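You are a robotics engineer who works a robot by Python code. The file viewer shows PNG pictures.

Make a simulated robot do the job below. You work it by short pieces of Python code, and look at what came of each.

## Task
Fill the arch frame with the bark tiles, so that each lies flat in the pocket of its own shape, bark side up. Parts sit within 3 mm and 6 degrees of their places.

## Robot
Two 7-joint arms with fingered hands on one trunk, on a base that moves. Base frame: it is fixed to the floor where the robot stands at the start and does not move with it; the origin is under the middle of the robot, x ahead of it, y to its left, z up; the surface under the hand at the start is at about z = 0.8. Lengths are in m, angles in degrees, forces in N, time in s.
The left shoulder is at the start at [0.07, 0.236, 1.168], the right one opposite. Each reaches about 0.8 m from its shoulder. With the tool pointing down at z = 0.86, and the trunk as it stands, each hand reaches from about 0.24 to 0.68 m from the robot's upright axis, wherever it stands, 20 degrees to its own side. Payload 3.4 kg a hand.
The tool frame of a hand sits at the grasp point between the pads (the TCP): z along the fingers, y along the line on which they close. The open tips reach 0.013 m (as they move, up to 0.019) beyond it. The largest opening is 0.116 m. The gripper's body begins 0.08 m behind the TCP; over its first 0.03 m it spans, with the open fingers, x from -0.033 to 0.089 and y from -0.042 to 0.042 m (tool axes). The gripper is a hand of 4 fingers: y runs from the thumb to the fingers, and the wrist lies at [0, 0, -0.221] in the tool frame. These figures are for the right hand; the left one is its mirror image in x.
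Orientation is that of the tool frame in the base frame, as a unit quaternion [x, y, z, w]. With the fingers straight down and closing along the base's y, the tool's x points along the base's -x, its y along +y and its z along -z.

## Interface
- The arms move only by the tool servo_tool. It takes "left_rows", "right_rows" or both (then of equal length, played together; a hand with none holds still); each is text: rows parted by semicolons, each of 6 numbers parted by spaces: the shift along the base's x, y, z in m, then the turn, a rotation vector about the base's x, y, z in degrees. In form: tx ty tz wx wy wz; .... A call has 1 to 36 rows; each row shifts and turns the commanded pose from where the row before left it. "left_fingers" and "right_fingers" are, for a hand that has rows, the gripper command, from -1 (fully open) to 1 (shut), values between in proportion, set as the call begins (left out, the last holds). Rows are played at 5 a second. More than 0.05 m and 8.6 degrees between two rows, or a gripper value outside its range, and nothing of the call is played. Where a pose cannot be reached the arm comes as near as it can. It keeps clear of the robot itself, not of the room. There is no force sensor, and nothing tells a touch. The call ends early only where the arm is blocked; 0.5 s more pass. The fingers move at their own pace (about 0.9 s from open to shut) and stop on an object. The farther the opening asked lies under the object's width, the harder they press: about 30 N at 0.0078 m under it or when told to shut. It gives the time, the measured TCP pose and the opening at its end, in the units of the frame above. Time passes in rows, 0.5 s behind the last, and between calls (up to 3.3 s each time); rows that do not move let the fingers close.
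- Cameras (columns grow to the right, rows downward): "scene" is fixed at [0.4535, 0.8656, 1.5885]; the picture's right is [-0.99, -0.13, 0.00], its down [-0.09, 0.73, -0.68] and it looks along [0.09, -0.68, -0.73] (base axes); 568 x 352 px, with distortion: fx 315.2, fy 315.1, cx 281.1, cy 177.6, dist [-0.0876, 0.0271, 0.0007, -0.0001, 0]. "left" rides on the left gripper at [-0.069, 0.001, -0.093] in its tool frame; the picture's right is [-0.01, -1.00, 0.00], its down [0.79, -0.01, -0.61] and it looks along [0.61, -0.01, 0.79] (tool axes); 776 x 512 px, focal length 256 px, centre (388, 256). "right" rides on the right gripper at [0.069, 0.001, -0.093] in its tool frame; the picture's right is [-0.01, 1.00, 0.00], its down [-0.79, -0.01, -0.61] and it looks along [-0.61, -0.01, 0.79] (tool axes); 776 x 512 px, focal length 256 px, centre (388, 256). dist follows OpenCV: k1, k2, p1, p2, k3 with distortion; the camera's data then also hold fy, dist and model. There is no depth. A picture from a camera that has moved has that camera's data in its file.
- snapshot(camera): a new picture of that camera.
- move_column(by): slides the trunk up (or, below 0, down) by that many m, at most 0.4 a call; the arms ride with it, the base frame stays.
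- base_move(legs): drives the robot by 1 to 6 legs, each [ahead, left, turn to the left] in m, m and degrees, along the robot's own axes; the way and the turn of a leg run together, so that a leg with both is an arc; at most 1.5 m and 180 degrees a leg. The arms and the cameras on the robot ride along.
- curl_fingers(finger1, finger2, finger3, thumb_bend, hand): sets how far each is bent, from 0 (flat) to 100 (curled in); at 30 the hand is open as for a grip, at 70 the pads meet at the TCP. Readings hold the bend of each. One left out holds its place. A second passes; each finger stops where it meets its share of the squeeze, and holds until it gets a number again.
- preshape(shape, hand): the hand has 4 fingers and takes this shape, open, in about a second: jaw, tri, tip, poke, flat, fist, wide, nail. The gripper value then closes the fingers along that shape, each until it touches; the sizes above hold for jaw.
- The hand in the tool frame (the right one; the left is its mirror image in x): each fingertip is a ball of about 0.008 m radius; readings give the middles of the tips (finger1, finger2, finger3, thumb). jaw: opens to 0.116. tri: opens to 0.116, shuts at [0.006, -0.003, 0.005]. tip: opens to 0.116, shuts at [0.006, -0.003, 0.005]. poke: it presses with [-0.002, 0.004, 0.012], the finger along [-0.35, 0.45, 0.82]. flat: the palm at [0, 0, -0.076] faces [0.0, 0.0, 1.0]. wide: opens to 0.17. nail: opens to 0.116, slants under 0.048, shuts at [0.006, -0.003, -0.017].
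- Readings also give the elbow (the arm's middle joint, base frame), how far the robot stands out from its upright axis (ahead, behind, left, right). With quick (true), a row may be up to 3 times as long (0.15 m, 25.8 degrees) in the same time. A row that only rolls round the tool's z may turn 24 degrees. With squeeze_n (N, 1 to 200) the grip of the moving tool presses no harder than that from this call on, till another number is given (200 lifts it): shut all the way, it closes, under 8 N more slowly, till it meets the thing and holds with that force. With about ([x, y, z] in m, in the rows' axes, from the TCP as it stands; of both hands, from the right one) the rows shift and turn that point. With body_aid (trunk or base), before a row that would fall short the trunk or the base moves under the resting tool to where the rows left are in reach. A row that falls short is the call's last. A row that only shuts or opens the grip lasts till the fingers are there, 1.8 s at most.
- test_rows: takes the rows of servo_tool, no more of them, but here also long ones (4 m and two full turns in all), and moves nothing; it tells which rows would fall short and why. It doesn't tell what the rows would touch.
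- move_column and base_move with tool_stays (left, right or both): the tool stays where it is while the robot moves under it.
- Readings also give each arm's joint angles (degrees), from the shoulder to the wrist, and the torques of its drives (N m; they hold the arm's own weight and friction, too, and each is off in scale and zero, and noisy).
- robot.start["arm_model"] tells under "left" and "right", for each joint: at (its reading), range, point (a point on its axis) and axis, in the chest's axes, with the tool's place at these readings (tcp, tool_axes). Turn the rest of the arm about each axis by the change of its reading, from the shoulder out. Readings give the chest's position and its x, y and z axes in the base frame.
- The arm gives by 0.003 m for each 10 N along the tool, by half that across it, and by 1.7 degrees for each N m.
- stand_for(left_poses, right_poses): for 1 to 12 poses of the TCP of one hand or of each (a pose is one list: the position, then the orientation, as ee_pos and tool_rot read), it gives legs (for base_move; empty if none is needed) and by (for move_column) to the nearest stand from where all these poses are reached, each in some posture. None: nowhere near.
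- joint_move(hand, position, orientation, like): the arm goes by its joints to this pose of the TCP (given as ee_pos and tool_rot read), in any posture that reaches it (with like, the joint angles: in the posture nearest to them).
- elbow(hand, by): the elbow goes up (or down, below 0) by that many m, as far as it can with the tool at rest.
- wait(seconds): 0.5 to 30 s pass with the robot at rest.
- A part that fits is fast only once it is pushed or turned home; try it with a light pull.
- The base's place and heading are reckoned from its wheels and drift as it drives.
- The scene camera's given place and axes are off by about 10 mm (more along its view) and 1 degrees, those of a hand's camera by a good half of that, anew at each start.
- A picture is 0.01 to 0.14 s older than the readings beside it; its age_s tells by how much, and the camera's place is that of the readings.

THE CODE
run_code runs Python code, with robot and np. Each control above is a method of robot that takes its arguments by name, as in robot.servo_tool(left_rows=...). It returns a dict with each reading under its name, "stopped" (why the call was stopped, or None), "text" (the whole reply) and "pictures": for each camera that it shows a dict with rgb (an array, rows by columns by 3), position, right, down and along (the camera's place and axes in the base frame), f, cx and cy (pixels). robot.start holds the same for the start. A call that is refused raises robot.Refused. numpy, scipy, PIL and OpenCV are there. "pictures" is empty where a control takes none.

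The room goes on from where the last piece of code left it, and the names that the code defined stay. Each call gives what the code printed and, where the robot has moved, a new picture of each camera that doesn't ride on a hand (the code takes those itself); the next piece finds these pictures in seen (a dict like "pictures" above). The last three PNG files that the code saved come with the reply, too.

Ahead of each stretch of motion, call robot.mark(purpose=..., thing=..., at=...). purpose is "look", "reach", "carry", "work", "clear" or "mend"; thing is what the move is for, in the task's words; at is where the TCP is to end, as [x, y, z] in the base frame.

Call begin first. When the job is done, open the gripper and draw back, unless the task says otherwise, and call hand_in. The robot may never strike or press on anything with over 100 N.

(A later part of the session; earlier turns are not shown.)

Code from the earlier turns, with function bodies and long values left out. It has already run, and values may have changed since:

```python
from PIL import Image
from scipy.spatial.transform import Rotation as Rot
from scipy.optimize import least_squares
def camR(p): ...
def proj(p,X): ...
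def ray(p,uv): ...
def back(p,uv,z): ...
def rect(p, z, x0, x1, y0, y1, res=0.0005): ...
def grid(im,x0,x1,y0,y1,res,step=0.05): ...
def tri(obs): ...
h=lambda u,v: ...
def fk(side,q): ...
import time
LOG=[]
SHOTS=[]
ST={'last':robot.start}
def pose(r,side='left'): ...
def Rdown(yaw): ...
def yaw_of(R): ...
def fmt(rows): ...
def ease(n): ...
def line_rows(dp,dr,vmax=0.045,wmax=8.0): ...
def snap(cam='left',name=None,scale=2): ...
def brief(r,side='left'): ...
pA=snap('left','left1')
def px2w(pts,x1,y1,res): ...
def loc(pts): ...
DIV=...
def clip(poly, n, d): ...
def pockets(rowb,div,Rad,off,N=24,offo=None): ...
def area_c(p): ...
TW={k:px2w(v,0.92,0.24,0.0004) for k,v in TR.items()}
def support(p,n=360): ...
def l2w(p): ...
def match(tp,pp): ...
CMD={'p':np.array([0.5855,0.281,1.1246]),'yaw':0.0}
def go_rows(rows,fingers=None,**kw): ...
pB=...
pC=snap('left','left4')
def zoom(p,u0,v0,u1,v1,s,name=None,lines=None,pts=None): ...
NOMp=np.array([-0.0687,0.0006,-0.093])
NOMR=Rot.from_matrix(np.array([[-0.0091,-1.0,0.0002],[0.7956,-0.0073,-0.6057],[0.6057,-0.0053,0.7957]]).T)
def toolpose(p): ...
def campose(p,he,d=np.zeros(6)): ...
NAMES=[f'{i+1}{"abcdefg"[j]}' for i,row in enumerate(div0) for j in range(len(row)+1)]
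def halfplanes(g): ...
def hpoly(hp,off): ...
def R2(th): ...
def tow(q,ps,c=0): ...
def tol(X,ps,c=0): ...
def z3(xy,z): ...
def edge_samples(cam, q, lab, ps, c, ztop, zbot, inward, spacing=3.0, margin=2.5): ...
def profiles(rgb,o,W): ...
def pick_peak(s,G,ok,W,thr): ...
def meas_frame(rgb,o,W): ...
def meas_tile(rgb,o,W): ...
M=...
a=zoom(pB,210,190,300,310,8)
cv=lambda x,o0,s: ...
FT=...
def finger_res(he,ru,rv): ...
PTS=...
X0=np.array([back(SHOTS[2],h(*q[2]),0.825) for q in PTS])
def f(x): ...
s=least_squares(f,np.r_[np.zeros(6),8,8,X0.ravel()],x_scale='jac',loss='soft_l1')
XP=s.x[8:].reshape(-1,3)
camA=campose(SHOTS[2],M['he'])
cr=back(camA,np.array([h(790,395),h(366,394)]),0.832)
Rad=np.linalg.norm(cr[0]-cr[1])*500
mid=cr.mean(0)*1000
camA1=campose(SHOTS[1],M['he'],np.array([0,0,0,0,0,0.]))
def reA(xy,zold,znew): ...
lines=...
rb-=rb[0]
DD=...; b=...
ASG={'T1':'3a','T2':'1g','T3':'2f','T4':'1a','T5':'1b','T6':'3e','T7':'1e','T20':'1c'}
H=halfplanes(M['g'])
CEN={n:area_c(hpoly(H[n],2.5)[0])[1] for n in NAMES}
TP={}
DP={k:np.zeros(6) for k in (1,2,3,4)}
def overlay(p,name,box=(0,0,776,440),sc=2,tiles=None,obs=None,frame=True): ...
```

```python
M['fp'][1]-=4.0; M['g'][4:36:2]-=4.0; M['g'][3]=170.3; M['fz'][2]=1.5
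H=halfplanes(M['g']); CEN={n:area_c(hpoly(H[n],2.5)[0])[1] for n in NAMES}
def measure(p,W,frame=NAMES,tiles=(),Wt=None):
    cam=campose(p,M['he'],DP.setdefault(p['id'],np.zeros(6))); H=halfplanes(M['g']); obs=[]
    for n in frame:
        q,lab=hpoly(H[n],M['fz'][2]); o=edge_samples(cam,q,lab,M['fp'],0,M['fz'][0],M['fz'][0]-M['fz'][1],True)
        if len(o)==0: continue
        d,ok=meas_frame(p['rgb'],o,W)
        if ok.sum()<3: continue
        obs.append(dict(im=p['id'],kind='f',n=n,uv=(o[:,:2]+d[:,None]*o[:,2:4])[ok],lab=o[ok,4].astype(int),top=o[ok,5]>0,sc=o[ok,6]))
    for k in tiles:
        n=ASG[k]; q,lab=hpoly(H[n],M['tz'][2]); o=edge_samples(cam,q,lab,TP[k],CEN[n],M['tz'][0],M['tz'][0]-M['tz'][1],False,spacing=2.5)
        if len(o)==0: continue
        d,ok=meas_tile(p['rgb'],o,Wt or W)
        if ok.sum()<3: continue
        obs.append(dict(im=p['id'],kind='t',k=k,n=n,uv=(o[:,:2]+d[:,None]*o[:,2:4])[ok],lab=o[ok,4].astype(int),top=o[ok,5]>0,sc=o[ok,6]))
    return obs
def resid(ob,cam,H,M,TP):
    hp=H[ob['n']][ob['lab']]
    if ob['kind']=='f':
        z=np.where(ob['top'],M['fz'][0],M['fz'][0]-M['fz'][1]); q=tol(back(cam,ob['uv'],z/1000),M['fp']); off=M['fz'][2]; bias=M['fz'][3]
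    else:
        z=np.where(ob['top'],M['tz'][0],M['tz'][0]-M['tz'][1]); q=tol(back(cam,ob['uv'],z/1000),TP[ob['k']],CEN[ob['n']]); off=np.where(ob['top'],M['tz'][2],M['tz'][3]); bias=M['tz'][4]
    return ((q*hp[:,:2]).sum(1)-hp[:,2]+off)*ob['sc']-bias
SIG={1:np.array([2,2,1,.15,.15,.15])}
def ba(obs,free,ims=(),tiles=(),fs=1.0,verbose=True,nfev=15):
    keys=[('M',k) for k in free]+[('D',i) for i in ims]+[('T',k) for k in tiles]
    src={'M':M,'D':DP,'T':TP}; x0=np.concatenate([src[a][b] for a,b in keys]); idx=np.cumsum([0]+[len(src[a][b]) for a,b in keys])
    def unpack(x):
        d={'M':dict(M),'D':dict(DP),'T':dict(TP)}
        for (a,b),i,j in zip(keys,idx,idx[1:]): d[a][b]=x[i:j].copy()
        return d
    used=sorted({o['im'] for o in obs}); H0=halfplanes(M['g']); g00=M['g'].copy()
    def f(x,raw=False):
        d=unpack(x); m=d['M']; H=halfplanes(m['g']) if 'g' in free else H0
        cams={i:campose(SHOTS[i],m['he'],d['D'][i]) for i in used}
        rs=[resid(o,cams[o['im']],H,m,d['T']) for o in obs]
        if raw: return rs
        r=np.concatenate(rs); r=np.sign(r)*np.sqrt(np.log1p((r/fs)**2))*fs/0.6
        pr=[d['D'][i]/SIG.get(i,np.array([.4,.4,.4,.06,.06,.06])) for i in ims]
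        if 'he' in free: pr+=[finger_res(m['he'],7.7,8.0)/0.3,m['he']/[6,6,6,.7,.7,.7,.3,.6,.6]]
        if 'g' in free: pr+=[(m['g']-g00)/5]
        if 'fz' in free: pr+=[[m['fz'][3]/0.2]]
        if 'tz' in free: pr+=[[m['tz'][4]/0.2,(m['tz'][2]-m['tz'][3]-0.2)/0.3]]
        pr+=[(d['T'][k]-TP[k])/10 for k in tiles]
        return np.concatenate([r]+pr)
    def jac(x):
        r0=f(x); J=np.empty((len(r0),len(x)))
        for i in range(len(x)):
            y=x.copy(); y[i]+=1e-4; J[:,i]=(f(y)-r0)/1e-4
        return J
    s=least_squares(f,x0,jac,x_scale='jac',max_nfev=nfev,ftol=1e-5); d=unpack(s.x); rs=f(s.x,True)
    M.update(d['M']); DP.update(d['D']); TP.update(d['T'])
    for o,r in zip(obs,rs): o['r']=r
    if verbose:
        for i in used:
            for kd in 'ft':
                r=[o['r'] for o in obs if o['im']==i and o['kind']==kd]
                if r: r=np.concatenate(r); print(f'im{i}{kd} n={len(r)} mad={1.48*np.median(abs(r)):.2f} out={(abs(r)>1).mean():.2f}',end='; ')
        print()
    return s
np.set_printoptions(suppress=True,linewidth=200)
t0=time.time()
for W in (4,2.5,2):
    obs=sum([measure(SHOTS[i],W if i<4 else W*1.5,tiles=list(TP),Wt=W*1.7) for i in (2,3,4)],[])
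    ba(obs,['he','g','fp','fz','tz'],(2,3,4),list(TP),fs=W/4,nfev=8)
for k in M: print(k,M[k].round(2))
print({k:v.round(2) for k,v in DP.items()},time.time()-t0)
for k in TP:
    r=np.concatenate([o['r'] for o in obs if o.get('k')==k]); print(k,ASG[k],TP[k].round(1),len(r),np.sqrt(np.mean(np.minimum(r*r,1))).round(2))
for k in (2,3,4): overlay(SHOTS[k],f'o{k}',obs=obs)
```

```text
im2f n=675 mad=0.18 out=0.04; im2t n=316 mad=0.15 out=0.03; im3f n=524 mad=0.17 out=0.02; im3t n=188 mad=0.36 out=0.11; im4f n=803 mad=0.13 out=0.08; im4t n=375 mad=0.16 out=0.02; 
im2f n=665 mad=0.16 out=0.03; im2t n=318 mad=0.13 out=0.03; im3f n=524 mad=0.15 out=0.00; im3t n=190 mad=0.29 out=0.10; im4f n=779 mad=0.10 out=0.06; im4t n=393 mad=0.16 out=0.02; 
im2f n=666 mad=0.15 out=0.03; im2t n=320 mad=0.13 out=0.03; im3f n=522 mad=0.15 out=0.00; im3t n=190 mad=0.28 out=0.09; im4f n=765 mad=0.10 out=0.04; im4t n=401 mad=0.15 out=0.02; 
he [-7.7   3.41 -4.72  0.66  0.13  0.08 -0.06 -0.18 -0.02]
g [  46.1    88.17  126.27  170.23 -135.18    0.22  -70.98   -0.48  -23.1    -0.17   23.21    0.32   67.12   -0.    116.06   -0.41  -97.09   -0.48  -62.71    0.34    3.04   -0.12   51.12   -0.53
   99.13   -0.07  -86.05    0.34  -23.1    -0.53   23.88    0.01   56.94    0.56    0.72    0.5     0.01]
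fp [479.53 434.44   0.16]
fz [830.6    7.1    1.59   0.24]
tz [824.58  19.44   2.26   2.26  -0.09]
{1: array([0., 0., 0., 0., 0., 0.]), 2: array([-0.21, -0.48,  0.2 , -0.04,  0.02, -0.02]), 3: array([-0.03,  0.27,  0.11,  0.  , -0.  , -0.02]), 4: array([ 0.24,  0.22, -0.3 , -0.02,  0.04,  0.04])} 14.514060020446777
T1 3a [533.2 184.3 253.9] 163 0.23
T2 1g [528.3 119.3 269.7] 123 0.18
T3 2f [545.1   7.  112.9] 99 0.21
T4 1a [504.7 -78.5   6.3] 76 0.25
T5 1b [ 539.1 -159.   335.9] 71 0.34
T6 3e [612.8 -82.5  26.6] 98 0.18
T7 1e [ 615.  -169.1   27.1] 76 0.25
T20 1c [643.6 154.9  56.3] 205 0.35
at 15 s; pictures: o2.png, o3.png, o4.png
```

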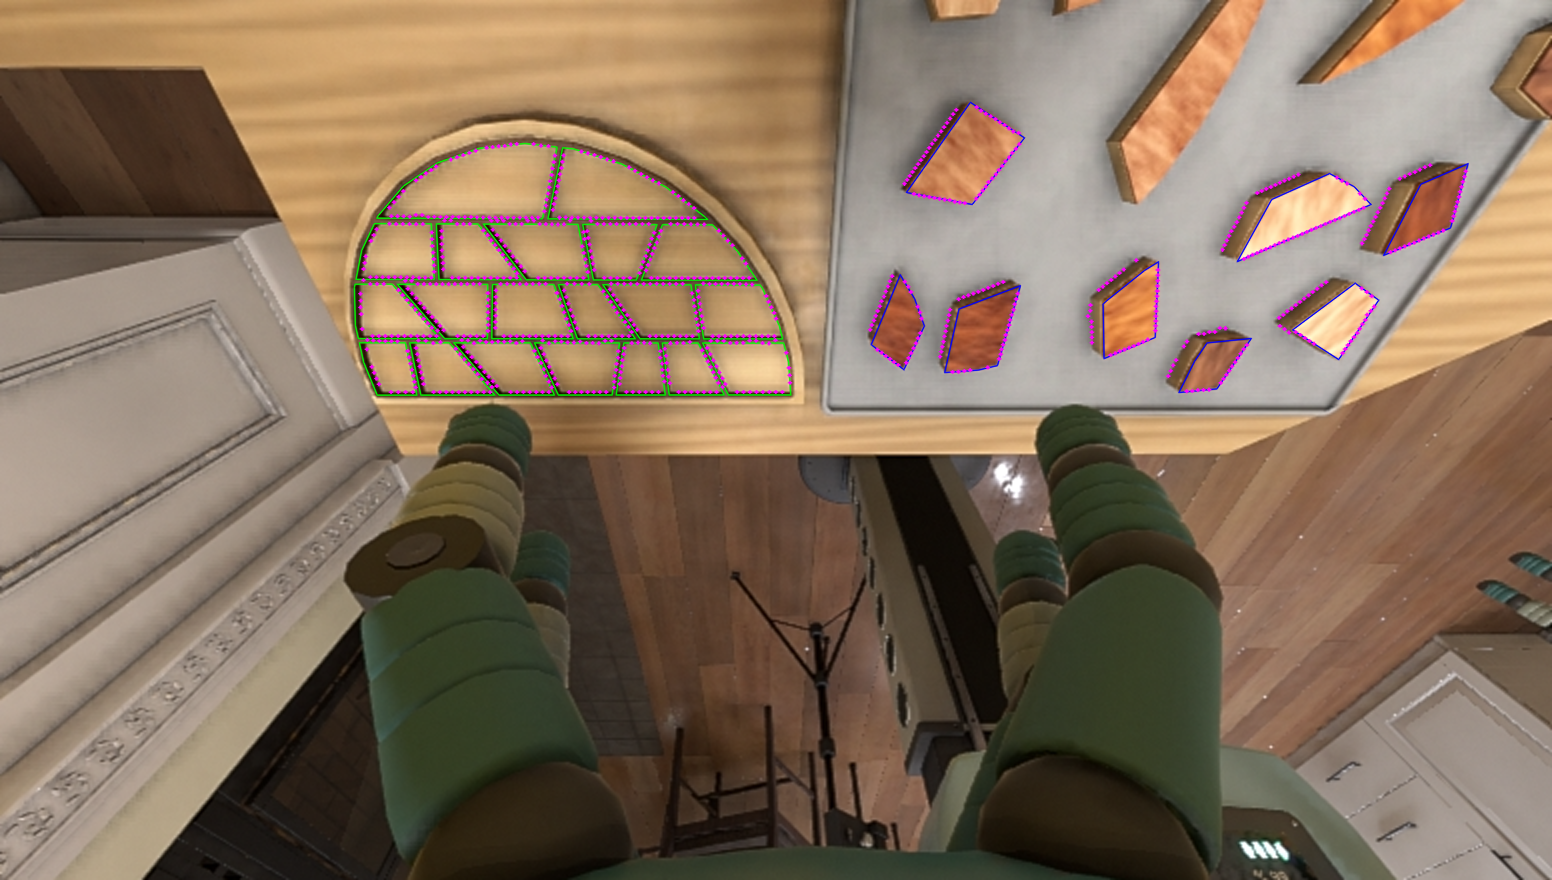

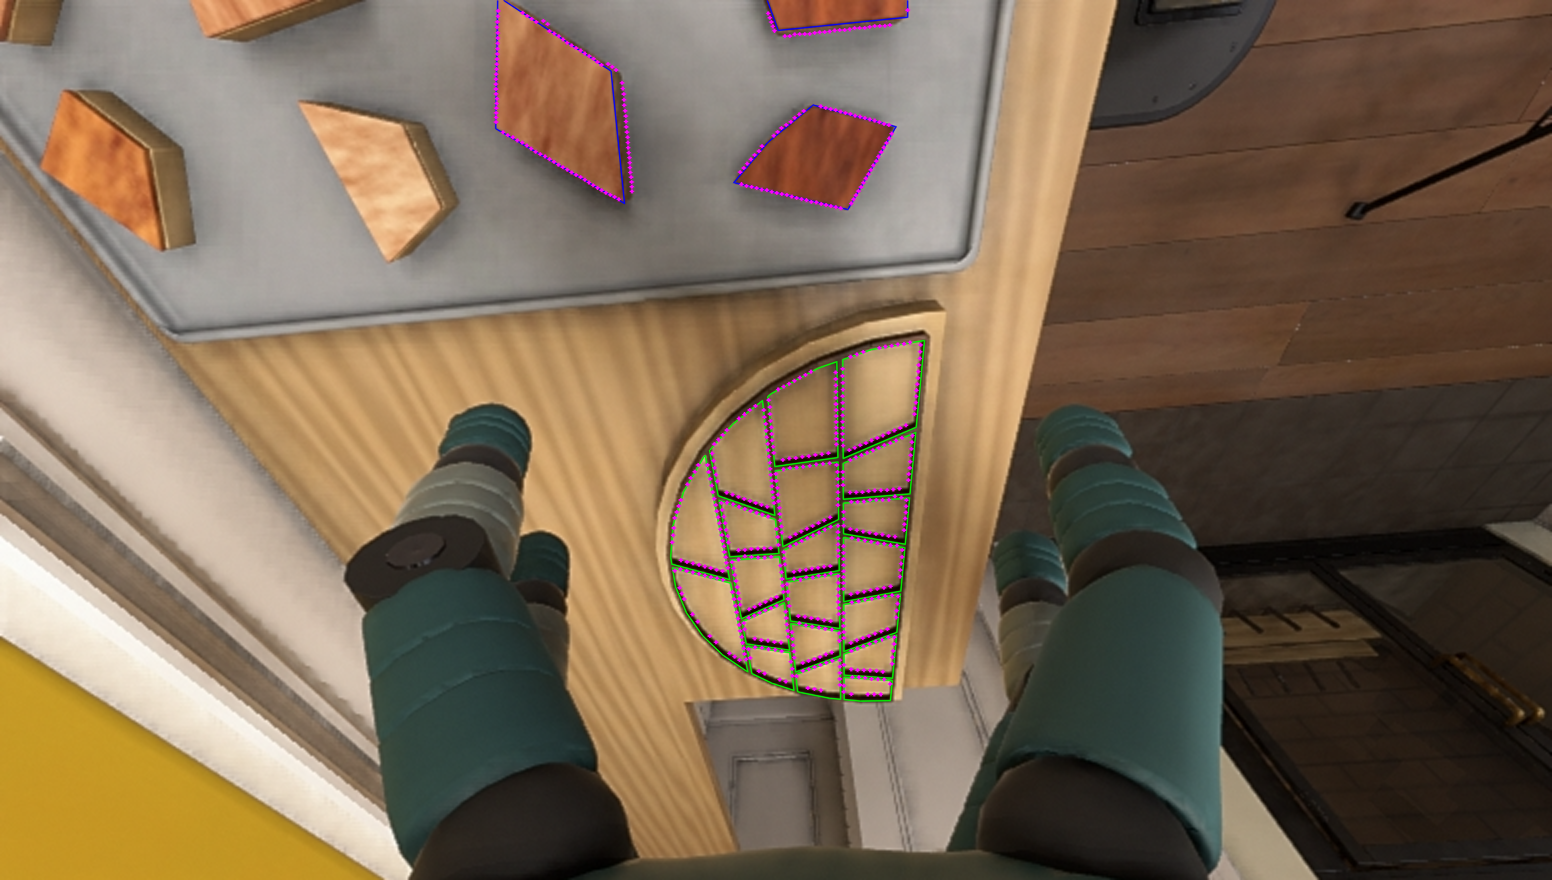

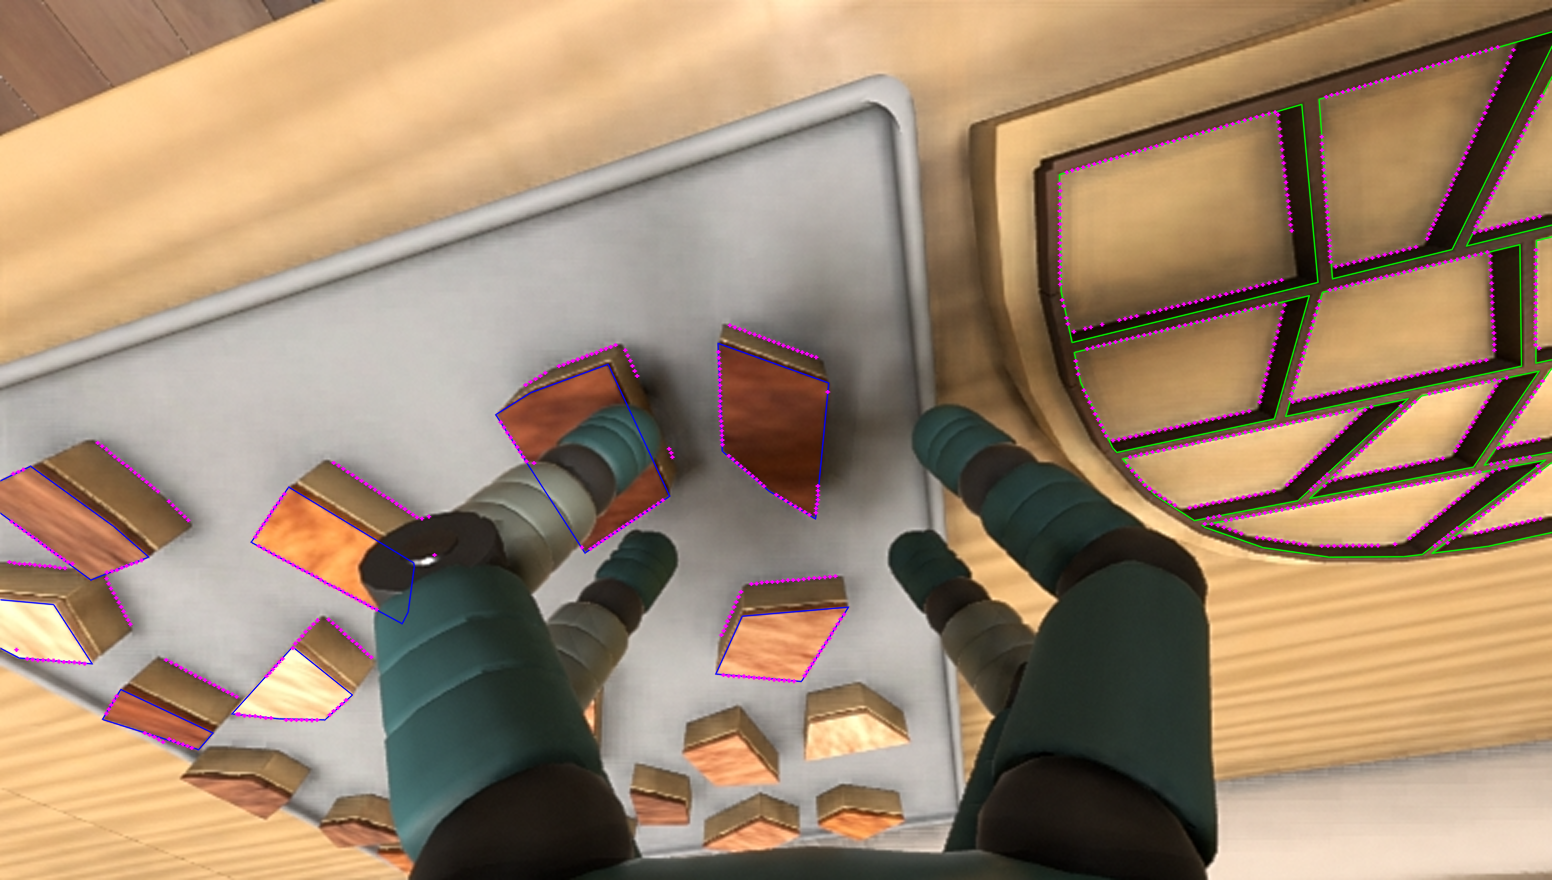

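```python
def bend_for(w): return 70-40*w/116.
def curl(**kw):
    r=robot.curl_fingers(hand='left',**kw); ST['last']=r; brief(r); print('tips',r['left_fingertips'],r['left_bend']); return r
robot.mark(purpose='reach',thing='bark tile',at=[0.552,0.18,0.826])
b=bend_for(45)
r=curl(finger1=b,thumb_bend=b,finger2=10,finger3=10)
p=snap('left','left5')
H=halfplanes(M['g'])
for n in NAMES:
    q,lab=hpoly(H[n],2.26); A,c=area_c(q)
    ed={int(l):(q[i],q[(i+1)%len(q)]) for i,l in enumerate(lab)}
    print(n,'area',round(A),'c',c.round(1),'bottom',np.sort([ed[0][0][0],ed[0][1][0]]).round(1),'top',np.sort([ed[1][0][0],ed[1][1][0]]).round(1) if 1 in ed else None)
```

```text
t 16.0 stop None pos [0.529  0.1857 0.8754] yaw 165.18 ztool [-0.001  0.004 -1.   ] w 0.0479 q [82.7, 57.8, -95.2, 124.2, 80.2, -83.1, -37.5] chest [0.1497, -0.001, 1.1652] base [0.1497, 0.0011, -0.1]
tips [[-0.0193, 0.0323, 0.0052], [0.0192, 0.0738, -0.0003], [0.0189, -0.0725, -0.0007], [-0.0196, -0.0305, 0.0049]] [54.0, 22.0, 24.0, 54.0]
1a area 1372 c [-148.9   23.4] bottom [-167.8 -137. ] top [-161.5 -128. ]
1b area 1805 c [-105.9   20.7] bottom [-132.4  -74.6] top [-123.3  -94.3]
1c area 2084 c [-54.7  23.9] bottom [-69.6 -25.8] top [-89.3 -32.8]
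1d area 2202 c [ 1.9 24.4] bottom [-21.2  21.6] top [-28.2  34.9]
1e area 1323 c [48.7 21.6] bottom [26.3 64.9] top [39.7 64.8]
1f area 1449 c [87.1 21.4] bottom [ 69.4 112.7] top [69.3 95.7]
1g area 2345 c [137.1  23.7] bottom [117.6 167.8] top [100.6 161.5]
2a area 1632 c [-131.3   64.7] bottom [-160.3 -100.7] top [-144.1 -118.6]
2b area 1756 c [-81.4  69.2] bottom [-95.7 -64.3] top [-113.6  -51.4]
2c area 1928 c [-27.6  66.1] bottom [-59.5   0.5] top [-46.7  -4. ]
2d area 1303 c [20.6 65.8] bottom [ 5.  47.4] top [ 0.5 27.6]
2e area 1981 c [68.7 68.1] bottom [52.5 96.7] top [32.7 94. ]
2f area 1998 c [126.7  66.3] bottom [101.2 160.3] top [ 98.5 144.1]
3a area 1549 c [-105.6  106.2] bottom [-140.9  -87.7] top [-112.6  -76.2]
3b area 1392 c [-56.2 105.3] bottom [-82.9 -26.8] top [-71.4 -44.5]
3c area 1757 c [ -4.7 108.2] bottom [-21.7  21.6] top [-39.4  21.9]
3d area 1300 c [ 46.  108.6] bottom [26.2 55.6] top [26.4 74.4]
3e area 1944 c [ 99.4 104.9] bottom [ 60.8 140.9] top [ 79.5 112.6]
4a area 3216 c [-35.9 145.4] bottom [-108.1   -0.7] top None
4b area 2329 c [ 48.7 142.5] bottom [  4.4 108.1] top None
at 16 s; pictures: scene, left5.png
```

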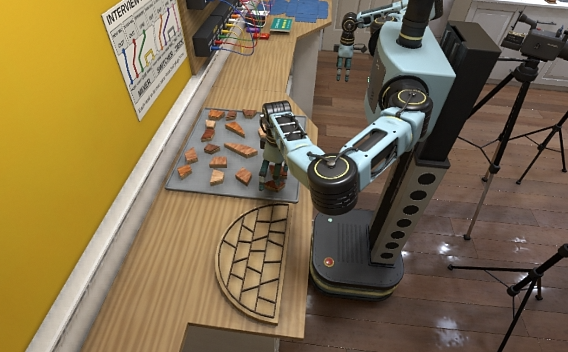

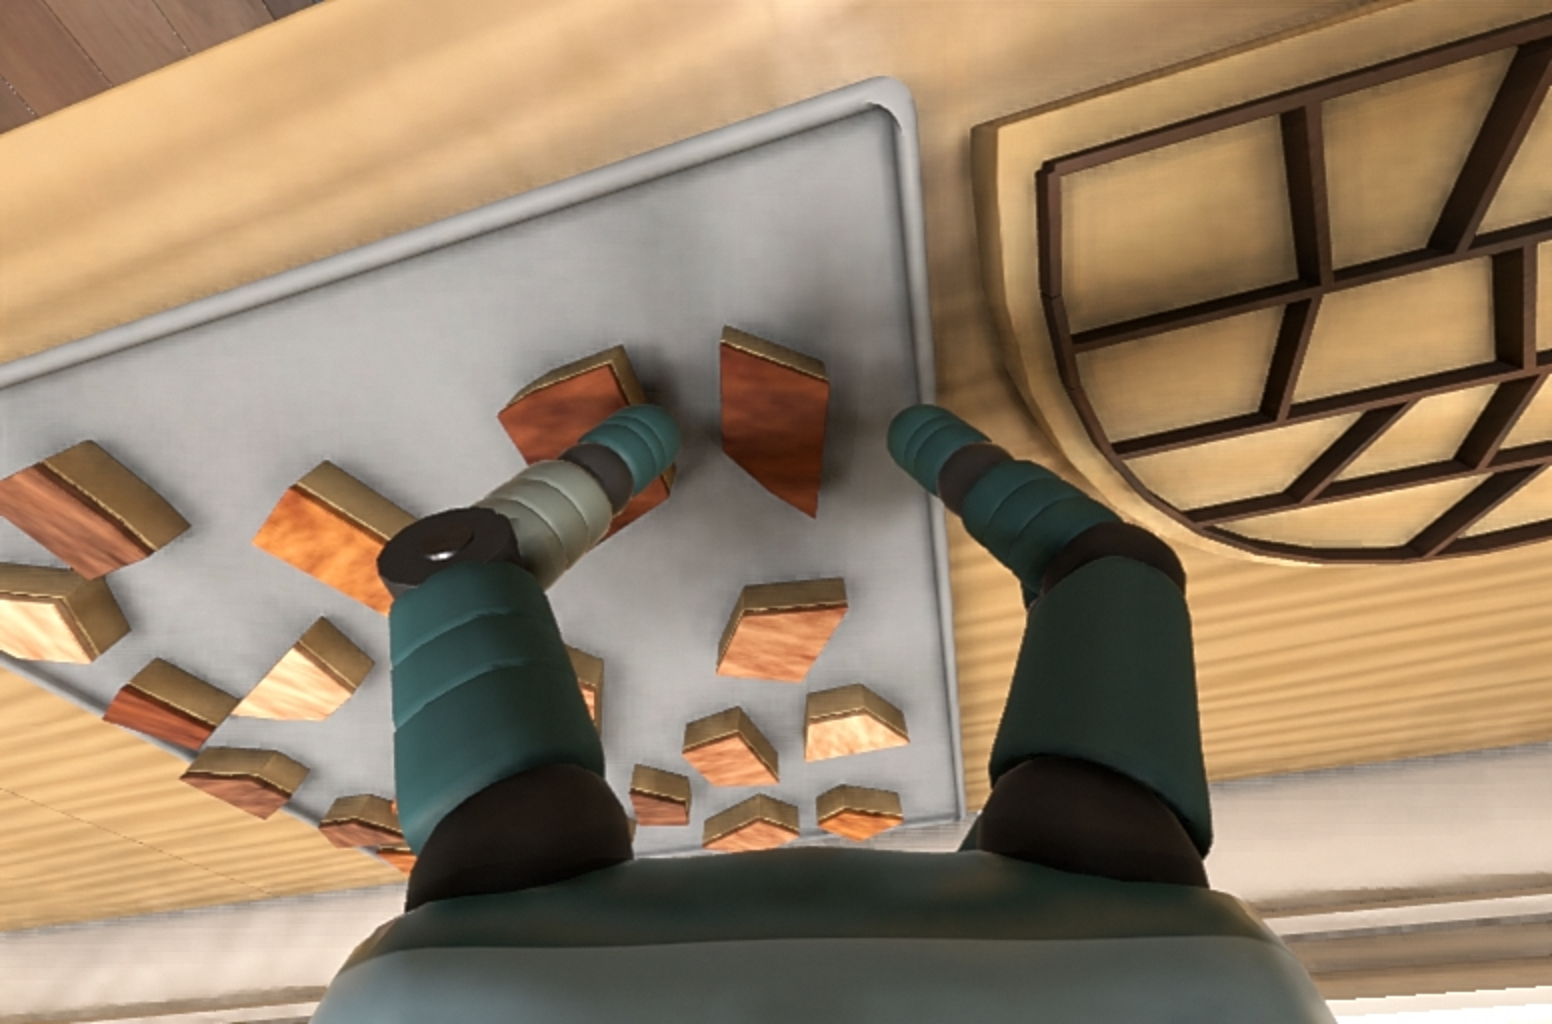

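```python
r=robot.wait(seconds=0.5); ST['last']=r; brief(r); print(r['left_fingertips'],r['left_bend'])
```

```text
t 16.5 stop None pos [0.529  0.1857 0.8754] yaw 165.18 ztool [-0.001  0.004 -1.   ] w 0.0479 q [82.7, 57.8, -95.2, 124.2, 80.2, -83.1, -37.5] chest [0.1497, -0.001, 1.1652] base [0.1497, 0.0011, -0.1]
[[-0.0193, 0.0323, 0.0052], [0.0189, 0.0826, -0.0037], [0.0198, -0.0795, -0.0029], [-0.0196, -0.0305, 0.0049]] [54.0, 12.0, 15.0, 54.0]
at 16 s; pictures: scene
```

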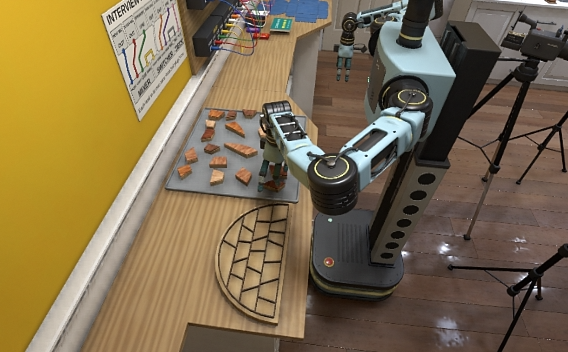

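```python
r=curl(finger2=0,finger3=0)
PA=np.array([-0.0192,0,0.005])
def tile_geo(n):
    q,lab=hpoly(halfplanes(M['g'])[n],2.26); A,c=area_c(q)
    ed={int(l):(q[i],q[(i+1)%len(q)]) for i,l in enumerate(lab)}
    lo=max(min(ed[k][0][0],ed[k][1][0]) for k in (0,1))+5; hi=min(max(ed[k][0][0],ed[k][1][0]) for k in (0,1))-5
    return np.array([np.clip(c[0],lo,hi),(ed[0][0][1]+ed[1][0][1])/2]), ed[1][0][1]-ed[0][0][1]
g,w=tile_geo('3a'); G=tow(g[None],TP['T1'],CEN['3a'])[0]; yaw=TP['T1'][2]-90-360
tcp=np.r_[G,(M['tz'][0]-3.5)/1000]-Rdown(yaw).apply(PA); print(g,w,G,yaw,tcp,CMD)
for c,yw,r in LOG: print((pose(r)[0]-c)*1000,yaw_of(pose(r)[1])-yw)
```

```text
t 17.5 stop None pos [0.529  0.1857 0.8754] yaw 165.18 ztool [-0.001  0.004 -1.   ] w 0.0479 q [82.7, 57.8, -95.2, 124.2, 80.2, -83.1, -37.5] chest [0.1497, -0.001, 1.1652] base [0.1497, 0.0011, -0.1]
tips [[-0.0193, 0.0323, 0.0052], [0.0181, 0.093, -0.0109], [0.0189, -0.0919, -0.0104], [-0.0196, -0.0305, 0.0049]] [54.0, 0.0, 0.0, 54.0]
[-105.5841502  107.2197291] 33.57692152336142 [0.53388192 0.18240425] -196.12871730607588 [0.55232621 0.17707057 0.82608214] {'p': array([0.53 , 0.187, 0.875]), 'yaw': np.float64(-195.0)}
[-1.  -1.5  0.1] -0.10488344366106617
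[-0.7 -1.3  0.9] 360.0530953745403
at 18 s; pictures: scene
```

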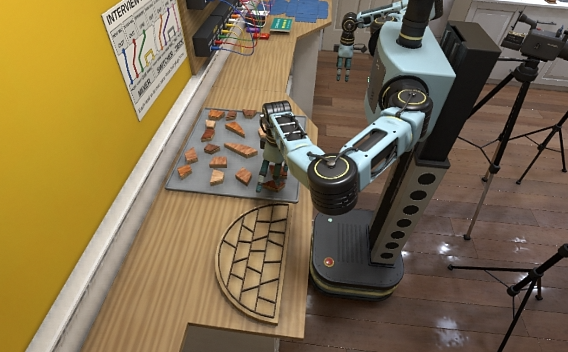

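```python
def comp(parts):
    n=max(s+k for s,k,_ in parts); rows=np.zeros((n,6))
    for s,k,v in parts: rows[s:s+k]+=np.diff(ease(k))[:,None]*np.array(v,float)
    return list(rows)
def wrap(a): return (a+180)%360-180
def here(p):
    c=campose(p,M['he'],DP.get(p['id'],np.zeros(6))); return c['tcp'],c['R']
def localize(p,frame=NAMES,tiles=(),Ws=(4,2),free_tiles=()):
    for W in Ws:
        obs=measure(p,W,frame,tiles,Wt=W*1.5)
        if not obs: print('no edges'); return []
        ba(obs,[],(p['id'],),[k for k in free_tiles if any(o.get('k')==k for o in obs)],fs=max(W/4,0.5),verbose=W==Ws[-1],nfev=10)
    p['obs']=obs; print('  dpose',DP[p['id']].round(2)); return obs
obs=localize(p,tiles=list(TP)); t,R=here(p); print(t,yaw_of(R))
d=tcp-t; dy=wrap(yaw-yaw_of(R))
rows=comp([(0,3,[d[0],d[1],0,0,0,dy]),(0,6,[0,0,d[2],0,0,0])]); print(np.cumsum(rows,0).round(4))
r=go_rows(rows,squeeze_n=8); print(r['left_fingertips'])
p=snap('left'); obs=localize(p,tiles=list(TP)); t,R=here(p); print((t-tcp)*1000,wrap(yaw_of(R)-yaw))
overlay(p,'o',obs=obs)
```

```text
im5f n=720 mad=0.10 out=0.00; im5t n=393 mad=0.16 out=0.01; 
  dpose [ 0.21  0.1  -0.3  -0.03 -0.02  0.03]
[0.52924285 0.18591778 0.87541046] 165.178461165328
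[[ 0.0068 -0.0026 -0.0059  0.      0.     -0.3873]
 [ 0.0162 -0.0062 -0.0146  0.      0.     -0.9199]
 [ 0.0231 -0.0088 -0.0247  0.      0.     -1.3072]
 [ 0.0231 -0.0088 -0.0347  0.      0.     -1.3072]
 [ 0.0231 -0.0088 -0.0434  0.      0.     -1.3072]
 [ 0.0231 -0.0088 -0.0493  0.      0.     -1.3072]]
t 19.1 stop None pos [0.5518 0.1793 0.8264] yaw 163.56 ztool [-0.002  0.002 -1.   ] w 0.0479 q [77.4, 52.5, -97.6, 115.5, 75.1, -77.7, -41.1] chest [0.1498, -0.001, 1.1652] base [0.1497, 0.0011, -0.1]
[[-0.0193, 0.0323, 0.0052], [0.0181, 0.093, -0.0109], [0.0188, -0.0954, -0.0147], [-0.0196, -0.0305, 0.0049]]
im6f n=305 mad=0.14 out=0.00; im6t n=324 mad=0.20 out=0.01; 
  dpose [-0.6  -0.26 -1.22 -0.03  0.02  0.  ]
[-1.03177716  1.5224736  -1.03477447] -0.26399539892065604
at 19 s; pictures: scene, o.png
```

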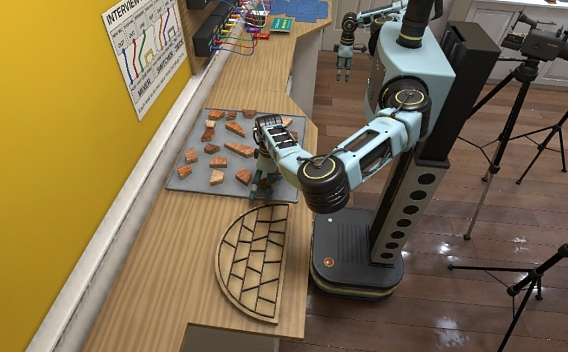

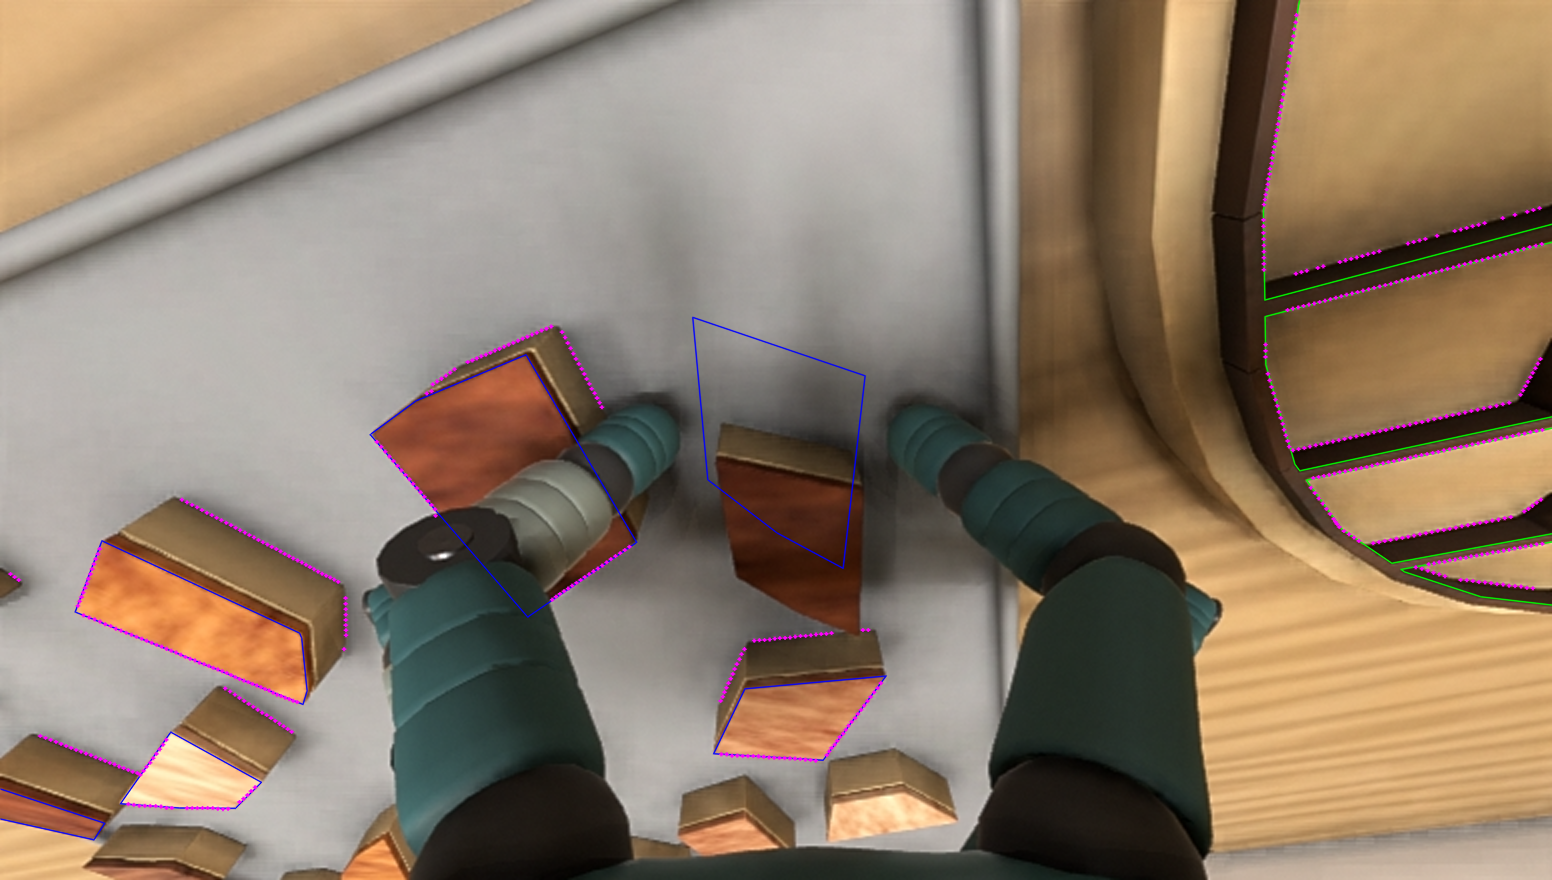

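```python
p6=SHOTS[6]; p5=SHOTS[5]
c6=campose(p6,M['he'],DP[6]); c5=campose(p5,M['he'],DP[5])
bx=(0.48,0.68,0.08,0.28)
a=grid(rect(c5,0.8246,*bx,0.0003),*bx,0.0003); b=grid(rect(c6,0.8246,*bx,0.0003),*bx,0.0003)
Image.fromarray(np.hstack([a,b])).save('z1.png')
s2=snap('scene'); zoom(s2,220,130,320,230,10,'z2')
p=snap('left','z3'); print(p['age_s'],p6['age_s']); print(ST['last']['text'])
```

```text
0.046 0.046
t: 19.1
left_ee_pos: [0.5518, 0.1793, 0.8264]
left_tool_rot: [0.99, -0.143, -0.001, -0.001]
left_grip_width: 0.0479
left_shape: fingers
left_bend: [54.0, 0.0, 0.0, 54.0]
left_fingertips: [[-0.0193, 0.0323, 0.0052], [0.0181, 0.093, -0.0109], [0.0188, -0.0954, -0.0147], [-0.0196, -0.0305, 0.0049]]
left_joint angles: [77.4, 52.5, -97.6, 115.5, 75.1, -77.7, -41.1]
left_joint torques: [9.26, 0.95, 5.51, 1.15, -0.09, 0.05, 0.11]
left_elbow: [0.4009, 0.4345, 1.1207]
right_ee_pos: [0.3159, -0.5018, 0.8779]
right_tool_rot: [0.001, 1.0, 0.0, -0.001]
right_grip_width: 0.116
right_shape: jaw
right_bend: [30.0, 30.0, 30.0, 30.0]
right_fingertips: [[0.0188, 0.0665, 0.0051], [-0.019, 0.0666, 0.0047], [-0.0193, -0.066, 0.0051], [0.0195, -0.0664, 0.0055]]
right_joint angles: [74.8, 138.5, -97.6, 131.9, -93.4, 69.3, 83.3]
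right_joint torques: [-2.01, 2.19, 3.66, -0.06, -0.13, 0.04, -0.05]
right_elbow: [0.0365, -0.4392, 1.2098]
left joints allow a turn about the tool's z of: [130.0, -220.0]
trunk travel left (down, up): [-0.673, 0.267]
robot x, y, heading: [0.1497, 0.0011, -0.1]
stands out: [0.459, 0.263, 0.5, 0.576]
chest position: [0.1498, -0.001, 1.1652]
chest axes: [[1.0, -0.0013, -0.0012], [0.0013, 1.0, 0.0006], [0.0012, -0.0007, 1.0]]
at 19 s; pictures: z1.png, z2.png, z3.png
```

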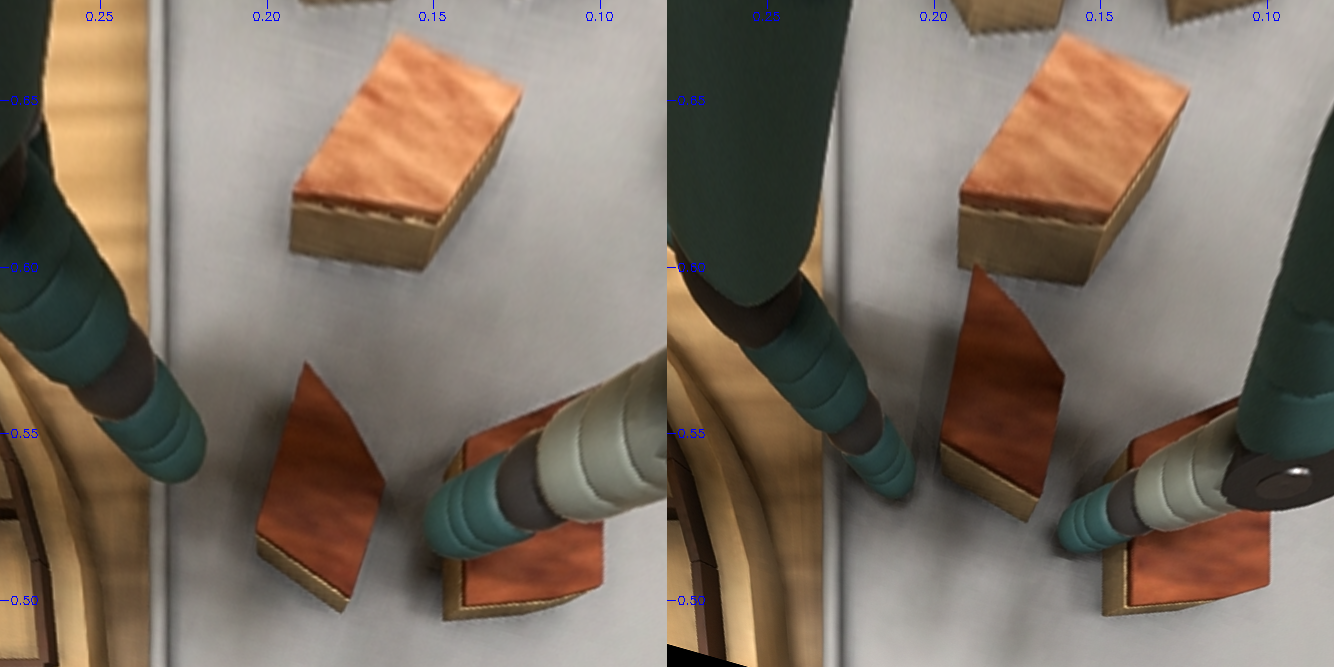

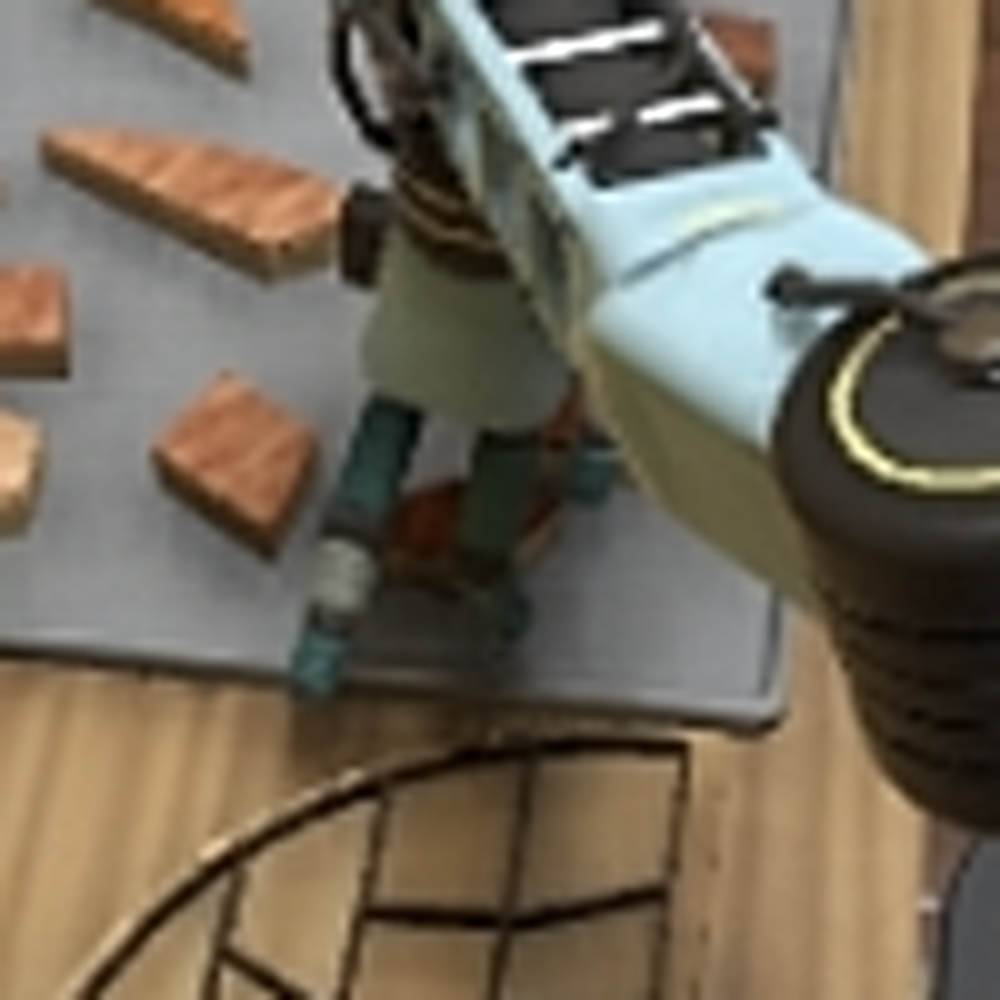

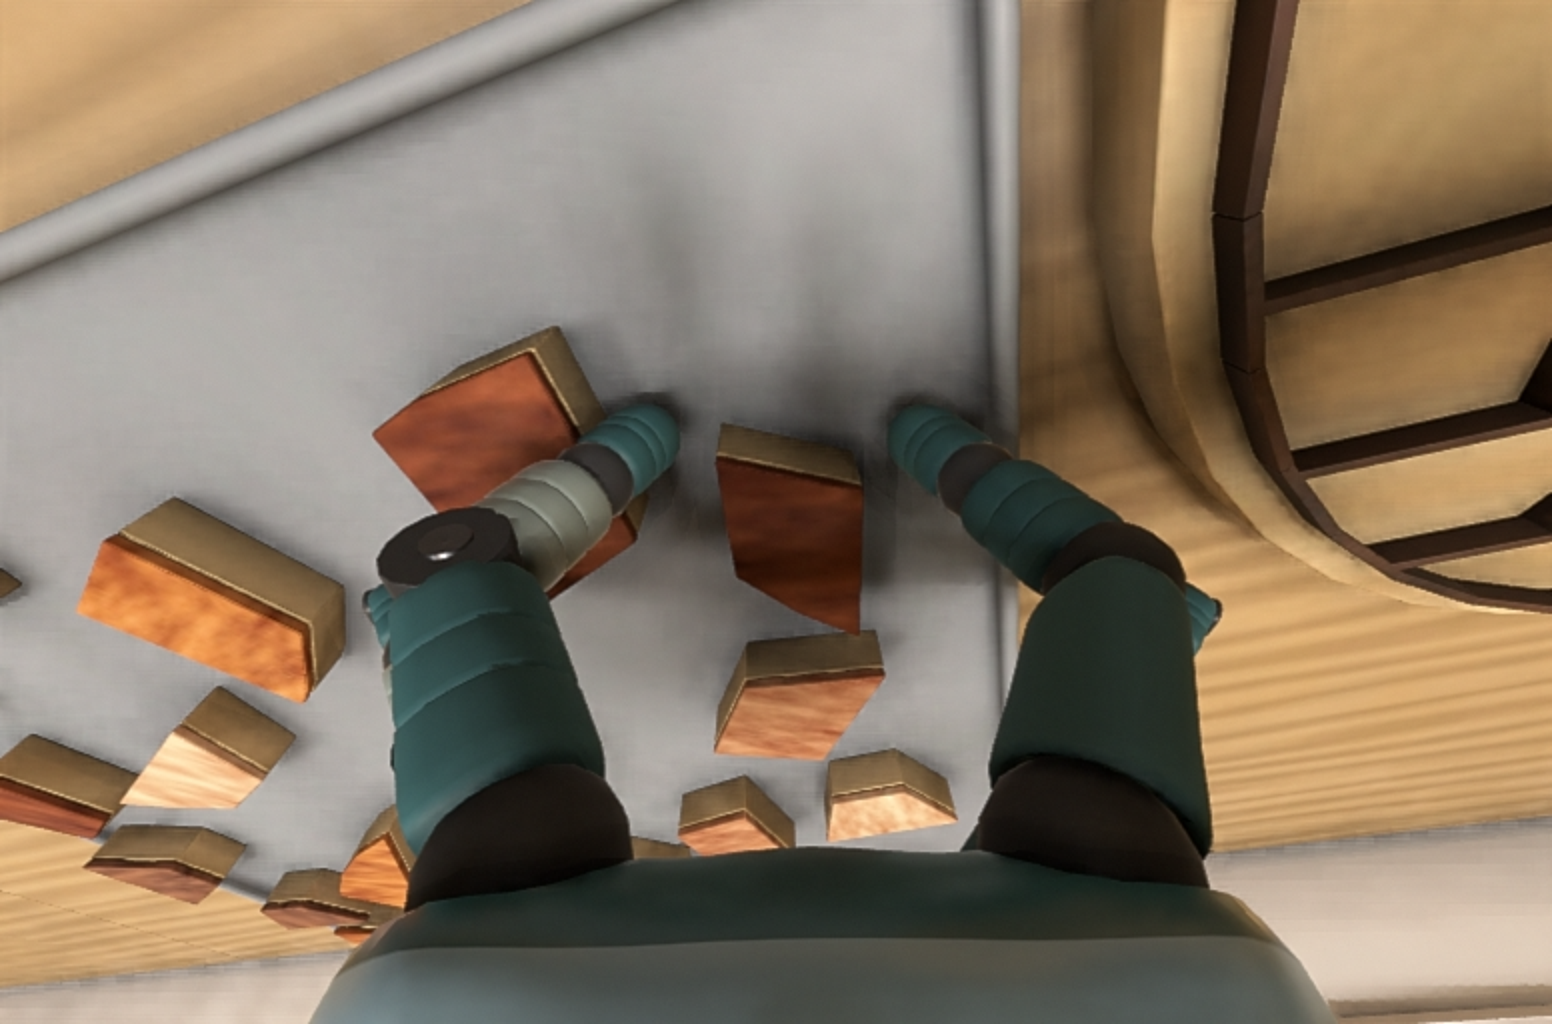

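```python
T1_old=TP['T1'].copy()
TP['T1']=T1_old+[29.5,-4.0,5.5]
p=SHOTS[-1]
obs=localize(p,tiles=list(TP),Ws=(5,3,2),free_tiles=['T1']); print(TP['T1'],TP['T1']-T1_old)
overlay(p,'o',box=(180,130,620,400),sc=3,obs=obs)
def pdist(q,x): # signed distance of points x to convex ccw polygon q
    a=q; b=np.roll(q,-1,0); e=b-a; x=np.atleast_2d(x)
    t=np.clip(((x[:,None]-a)*e).sum(-1)/(e*e).sum(-1),0,1); d=np.linalg.norm(x[:,None]-a-t[...,None]*e,axis=-1).min(1)
    cr=e[:,0]*(x[:,None,1]-a[:,1])-e[:,1]*(x[:,None,0]-a[:,0]); ins=(cr>=0).all(1)|(cr<=0).all(1)
    return np.where(ins,-d,d)
def tile_poly(k): n=ASG[k]; return tow(hpoly(halfplanes(M['g'])[n],2.26)[0],TP[k],CEN[n])*1000
G=tow(g[None],TP['T1'],CEN['3a'])[0]; yaw=TP['T1'][2]-90-360
tcp=np.r_[G,(M['tz'][0]-3.5)/1000]-Rdown(yaw).apply(PA)
t,R=here(p); d=tcp-t; dy=wrap(yaw-yaw_of(R)); print(d,dy)
tips=np.array(ST['last']['left_fingertips'])
for s in np.linspace(0,1,6):
    X=(t+s*d+Rdown(yaw_of(R)+s*dy).apply(tips))*1000
    print(round(s,1),{k:(pdist(tile_poly(k),X[:,:2])-8).round(1) for k in ('T1','T2','T20')},X[2].round(0))
```

```text
im8f n=282 mad=0.15 out=0.00; im8t n=400 mad=0.20 out=0.01; 
  dpose [-0.6  -0.25 -1.22 -0.03  0.02  0.  ]
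[563.16133655 180.13354275 258.91586368] [29.96907573 -4.16590073  5.04458099]
[ 0.03156033 -0.00398045  0.00103451] 5.309961908763626
0.0 {'T1': array([ 8.6, 71.6, 66.3,  9.4]), 'T2': array([  4.5,   6.6, 125.1,  64.9]), 'T20': array([85.3, 89.3, 69.2, 76.9])} [596. 265. 840.]
0.2 {'T1': array([ 7.7, 71. , 67.2,  6.5]), 'T2': array([  3.2,   7.5, 126.9,  63.9]), 'T20': array([78.4, 83.9, 67.7, 71.1])} [601. 265. 840.]
0.4 {'T1': array([ 7.7, 70.6, 68.1,  5.5]), 'T2': array([  1.9,   8.4, 128.8,  63. ]), 'T20': array([71.6, 79. , 66.4, 65.4])} [606. 265. 840.]
0.6 {'T1': array([ 7.6, 71. , 69. ,  5.6]), 'T2': array([  0.7,   9.3, 130.7,  62.5]), 'T20': array([64.7, 74.5, 65.4, 59.6])} [610. 265. 840.]
0.8 {'T1': array([ 7.6, 72.1, 69.8,  5.6]), 'T2': array([ -0.3,  12.3, 132.8,  62.5]), 'T20': array([57.9, 70.5, 64.6, 53.9])} [615. 265. 841.]
1.0 {'T1': array([ 7.5, 74. , 70.7,  5.7]), 'T2': array([  2.9,  17.6, 135. ,  63. ]), 'T20': array([51.1, 66.7, 64.2, 48.1])} [620. 265. 841.]
at 19 s; pictures: o.png
```

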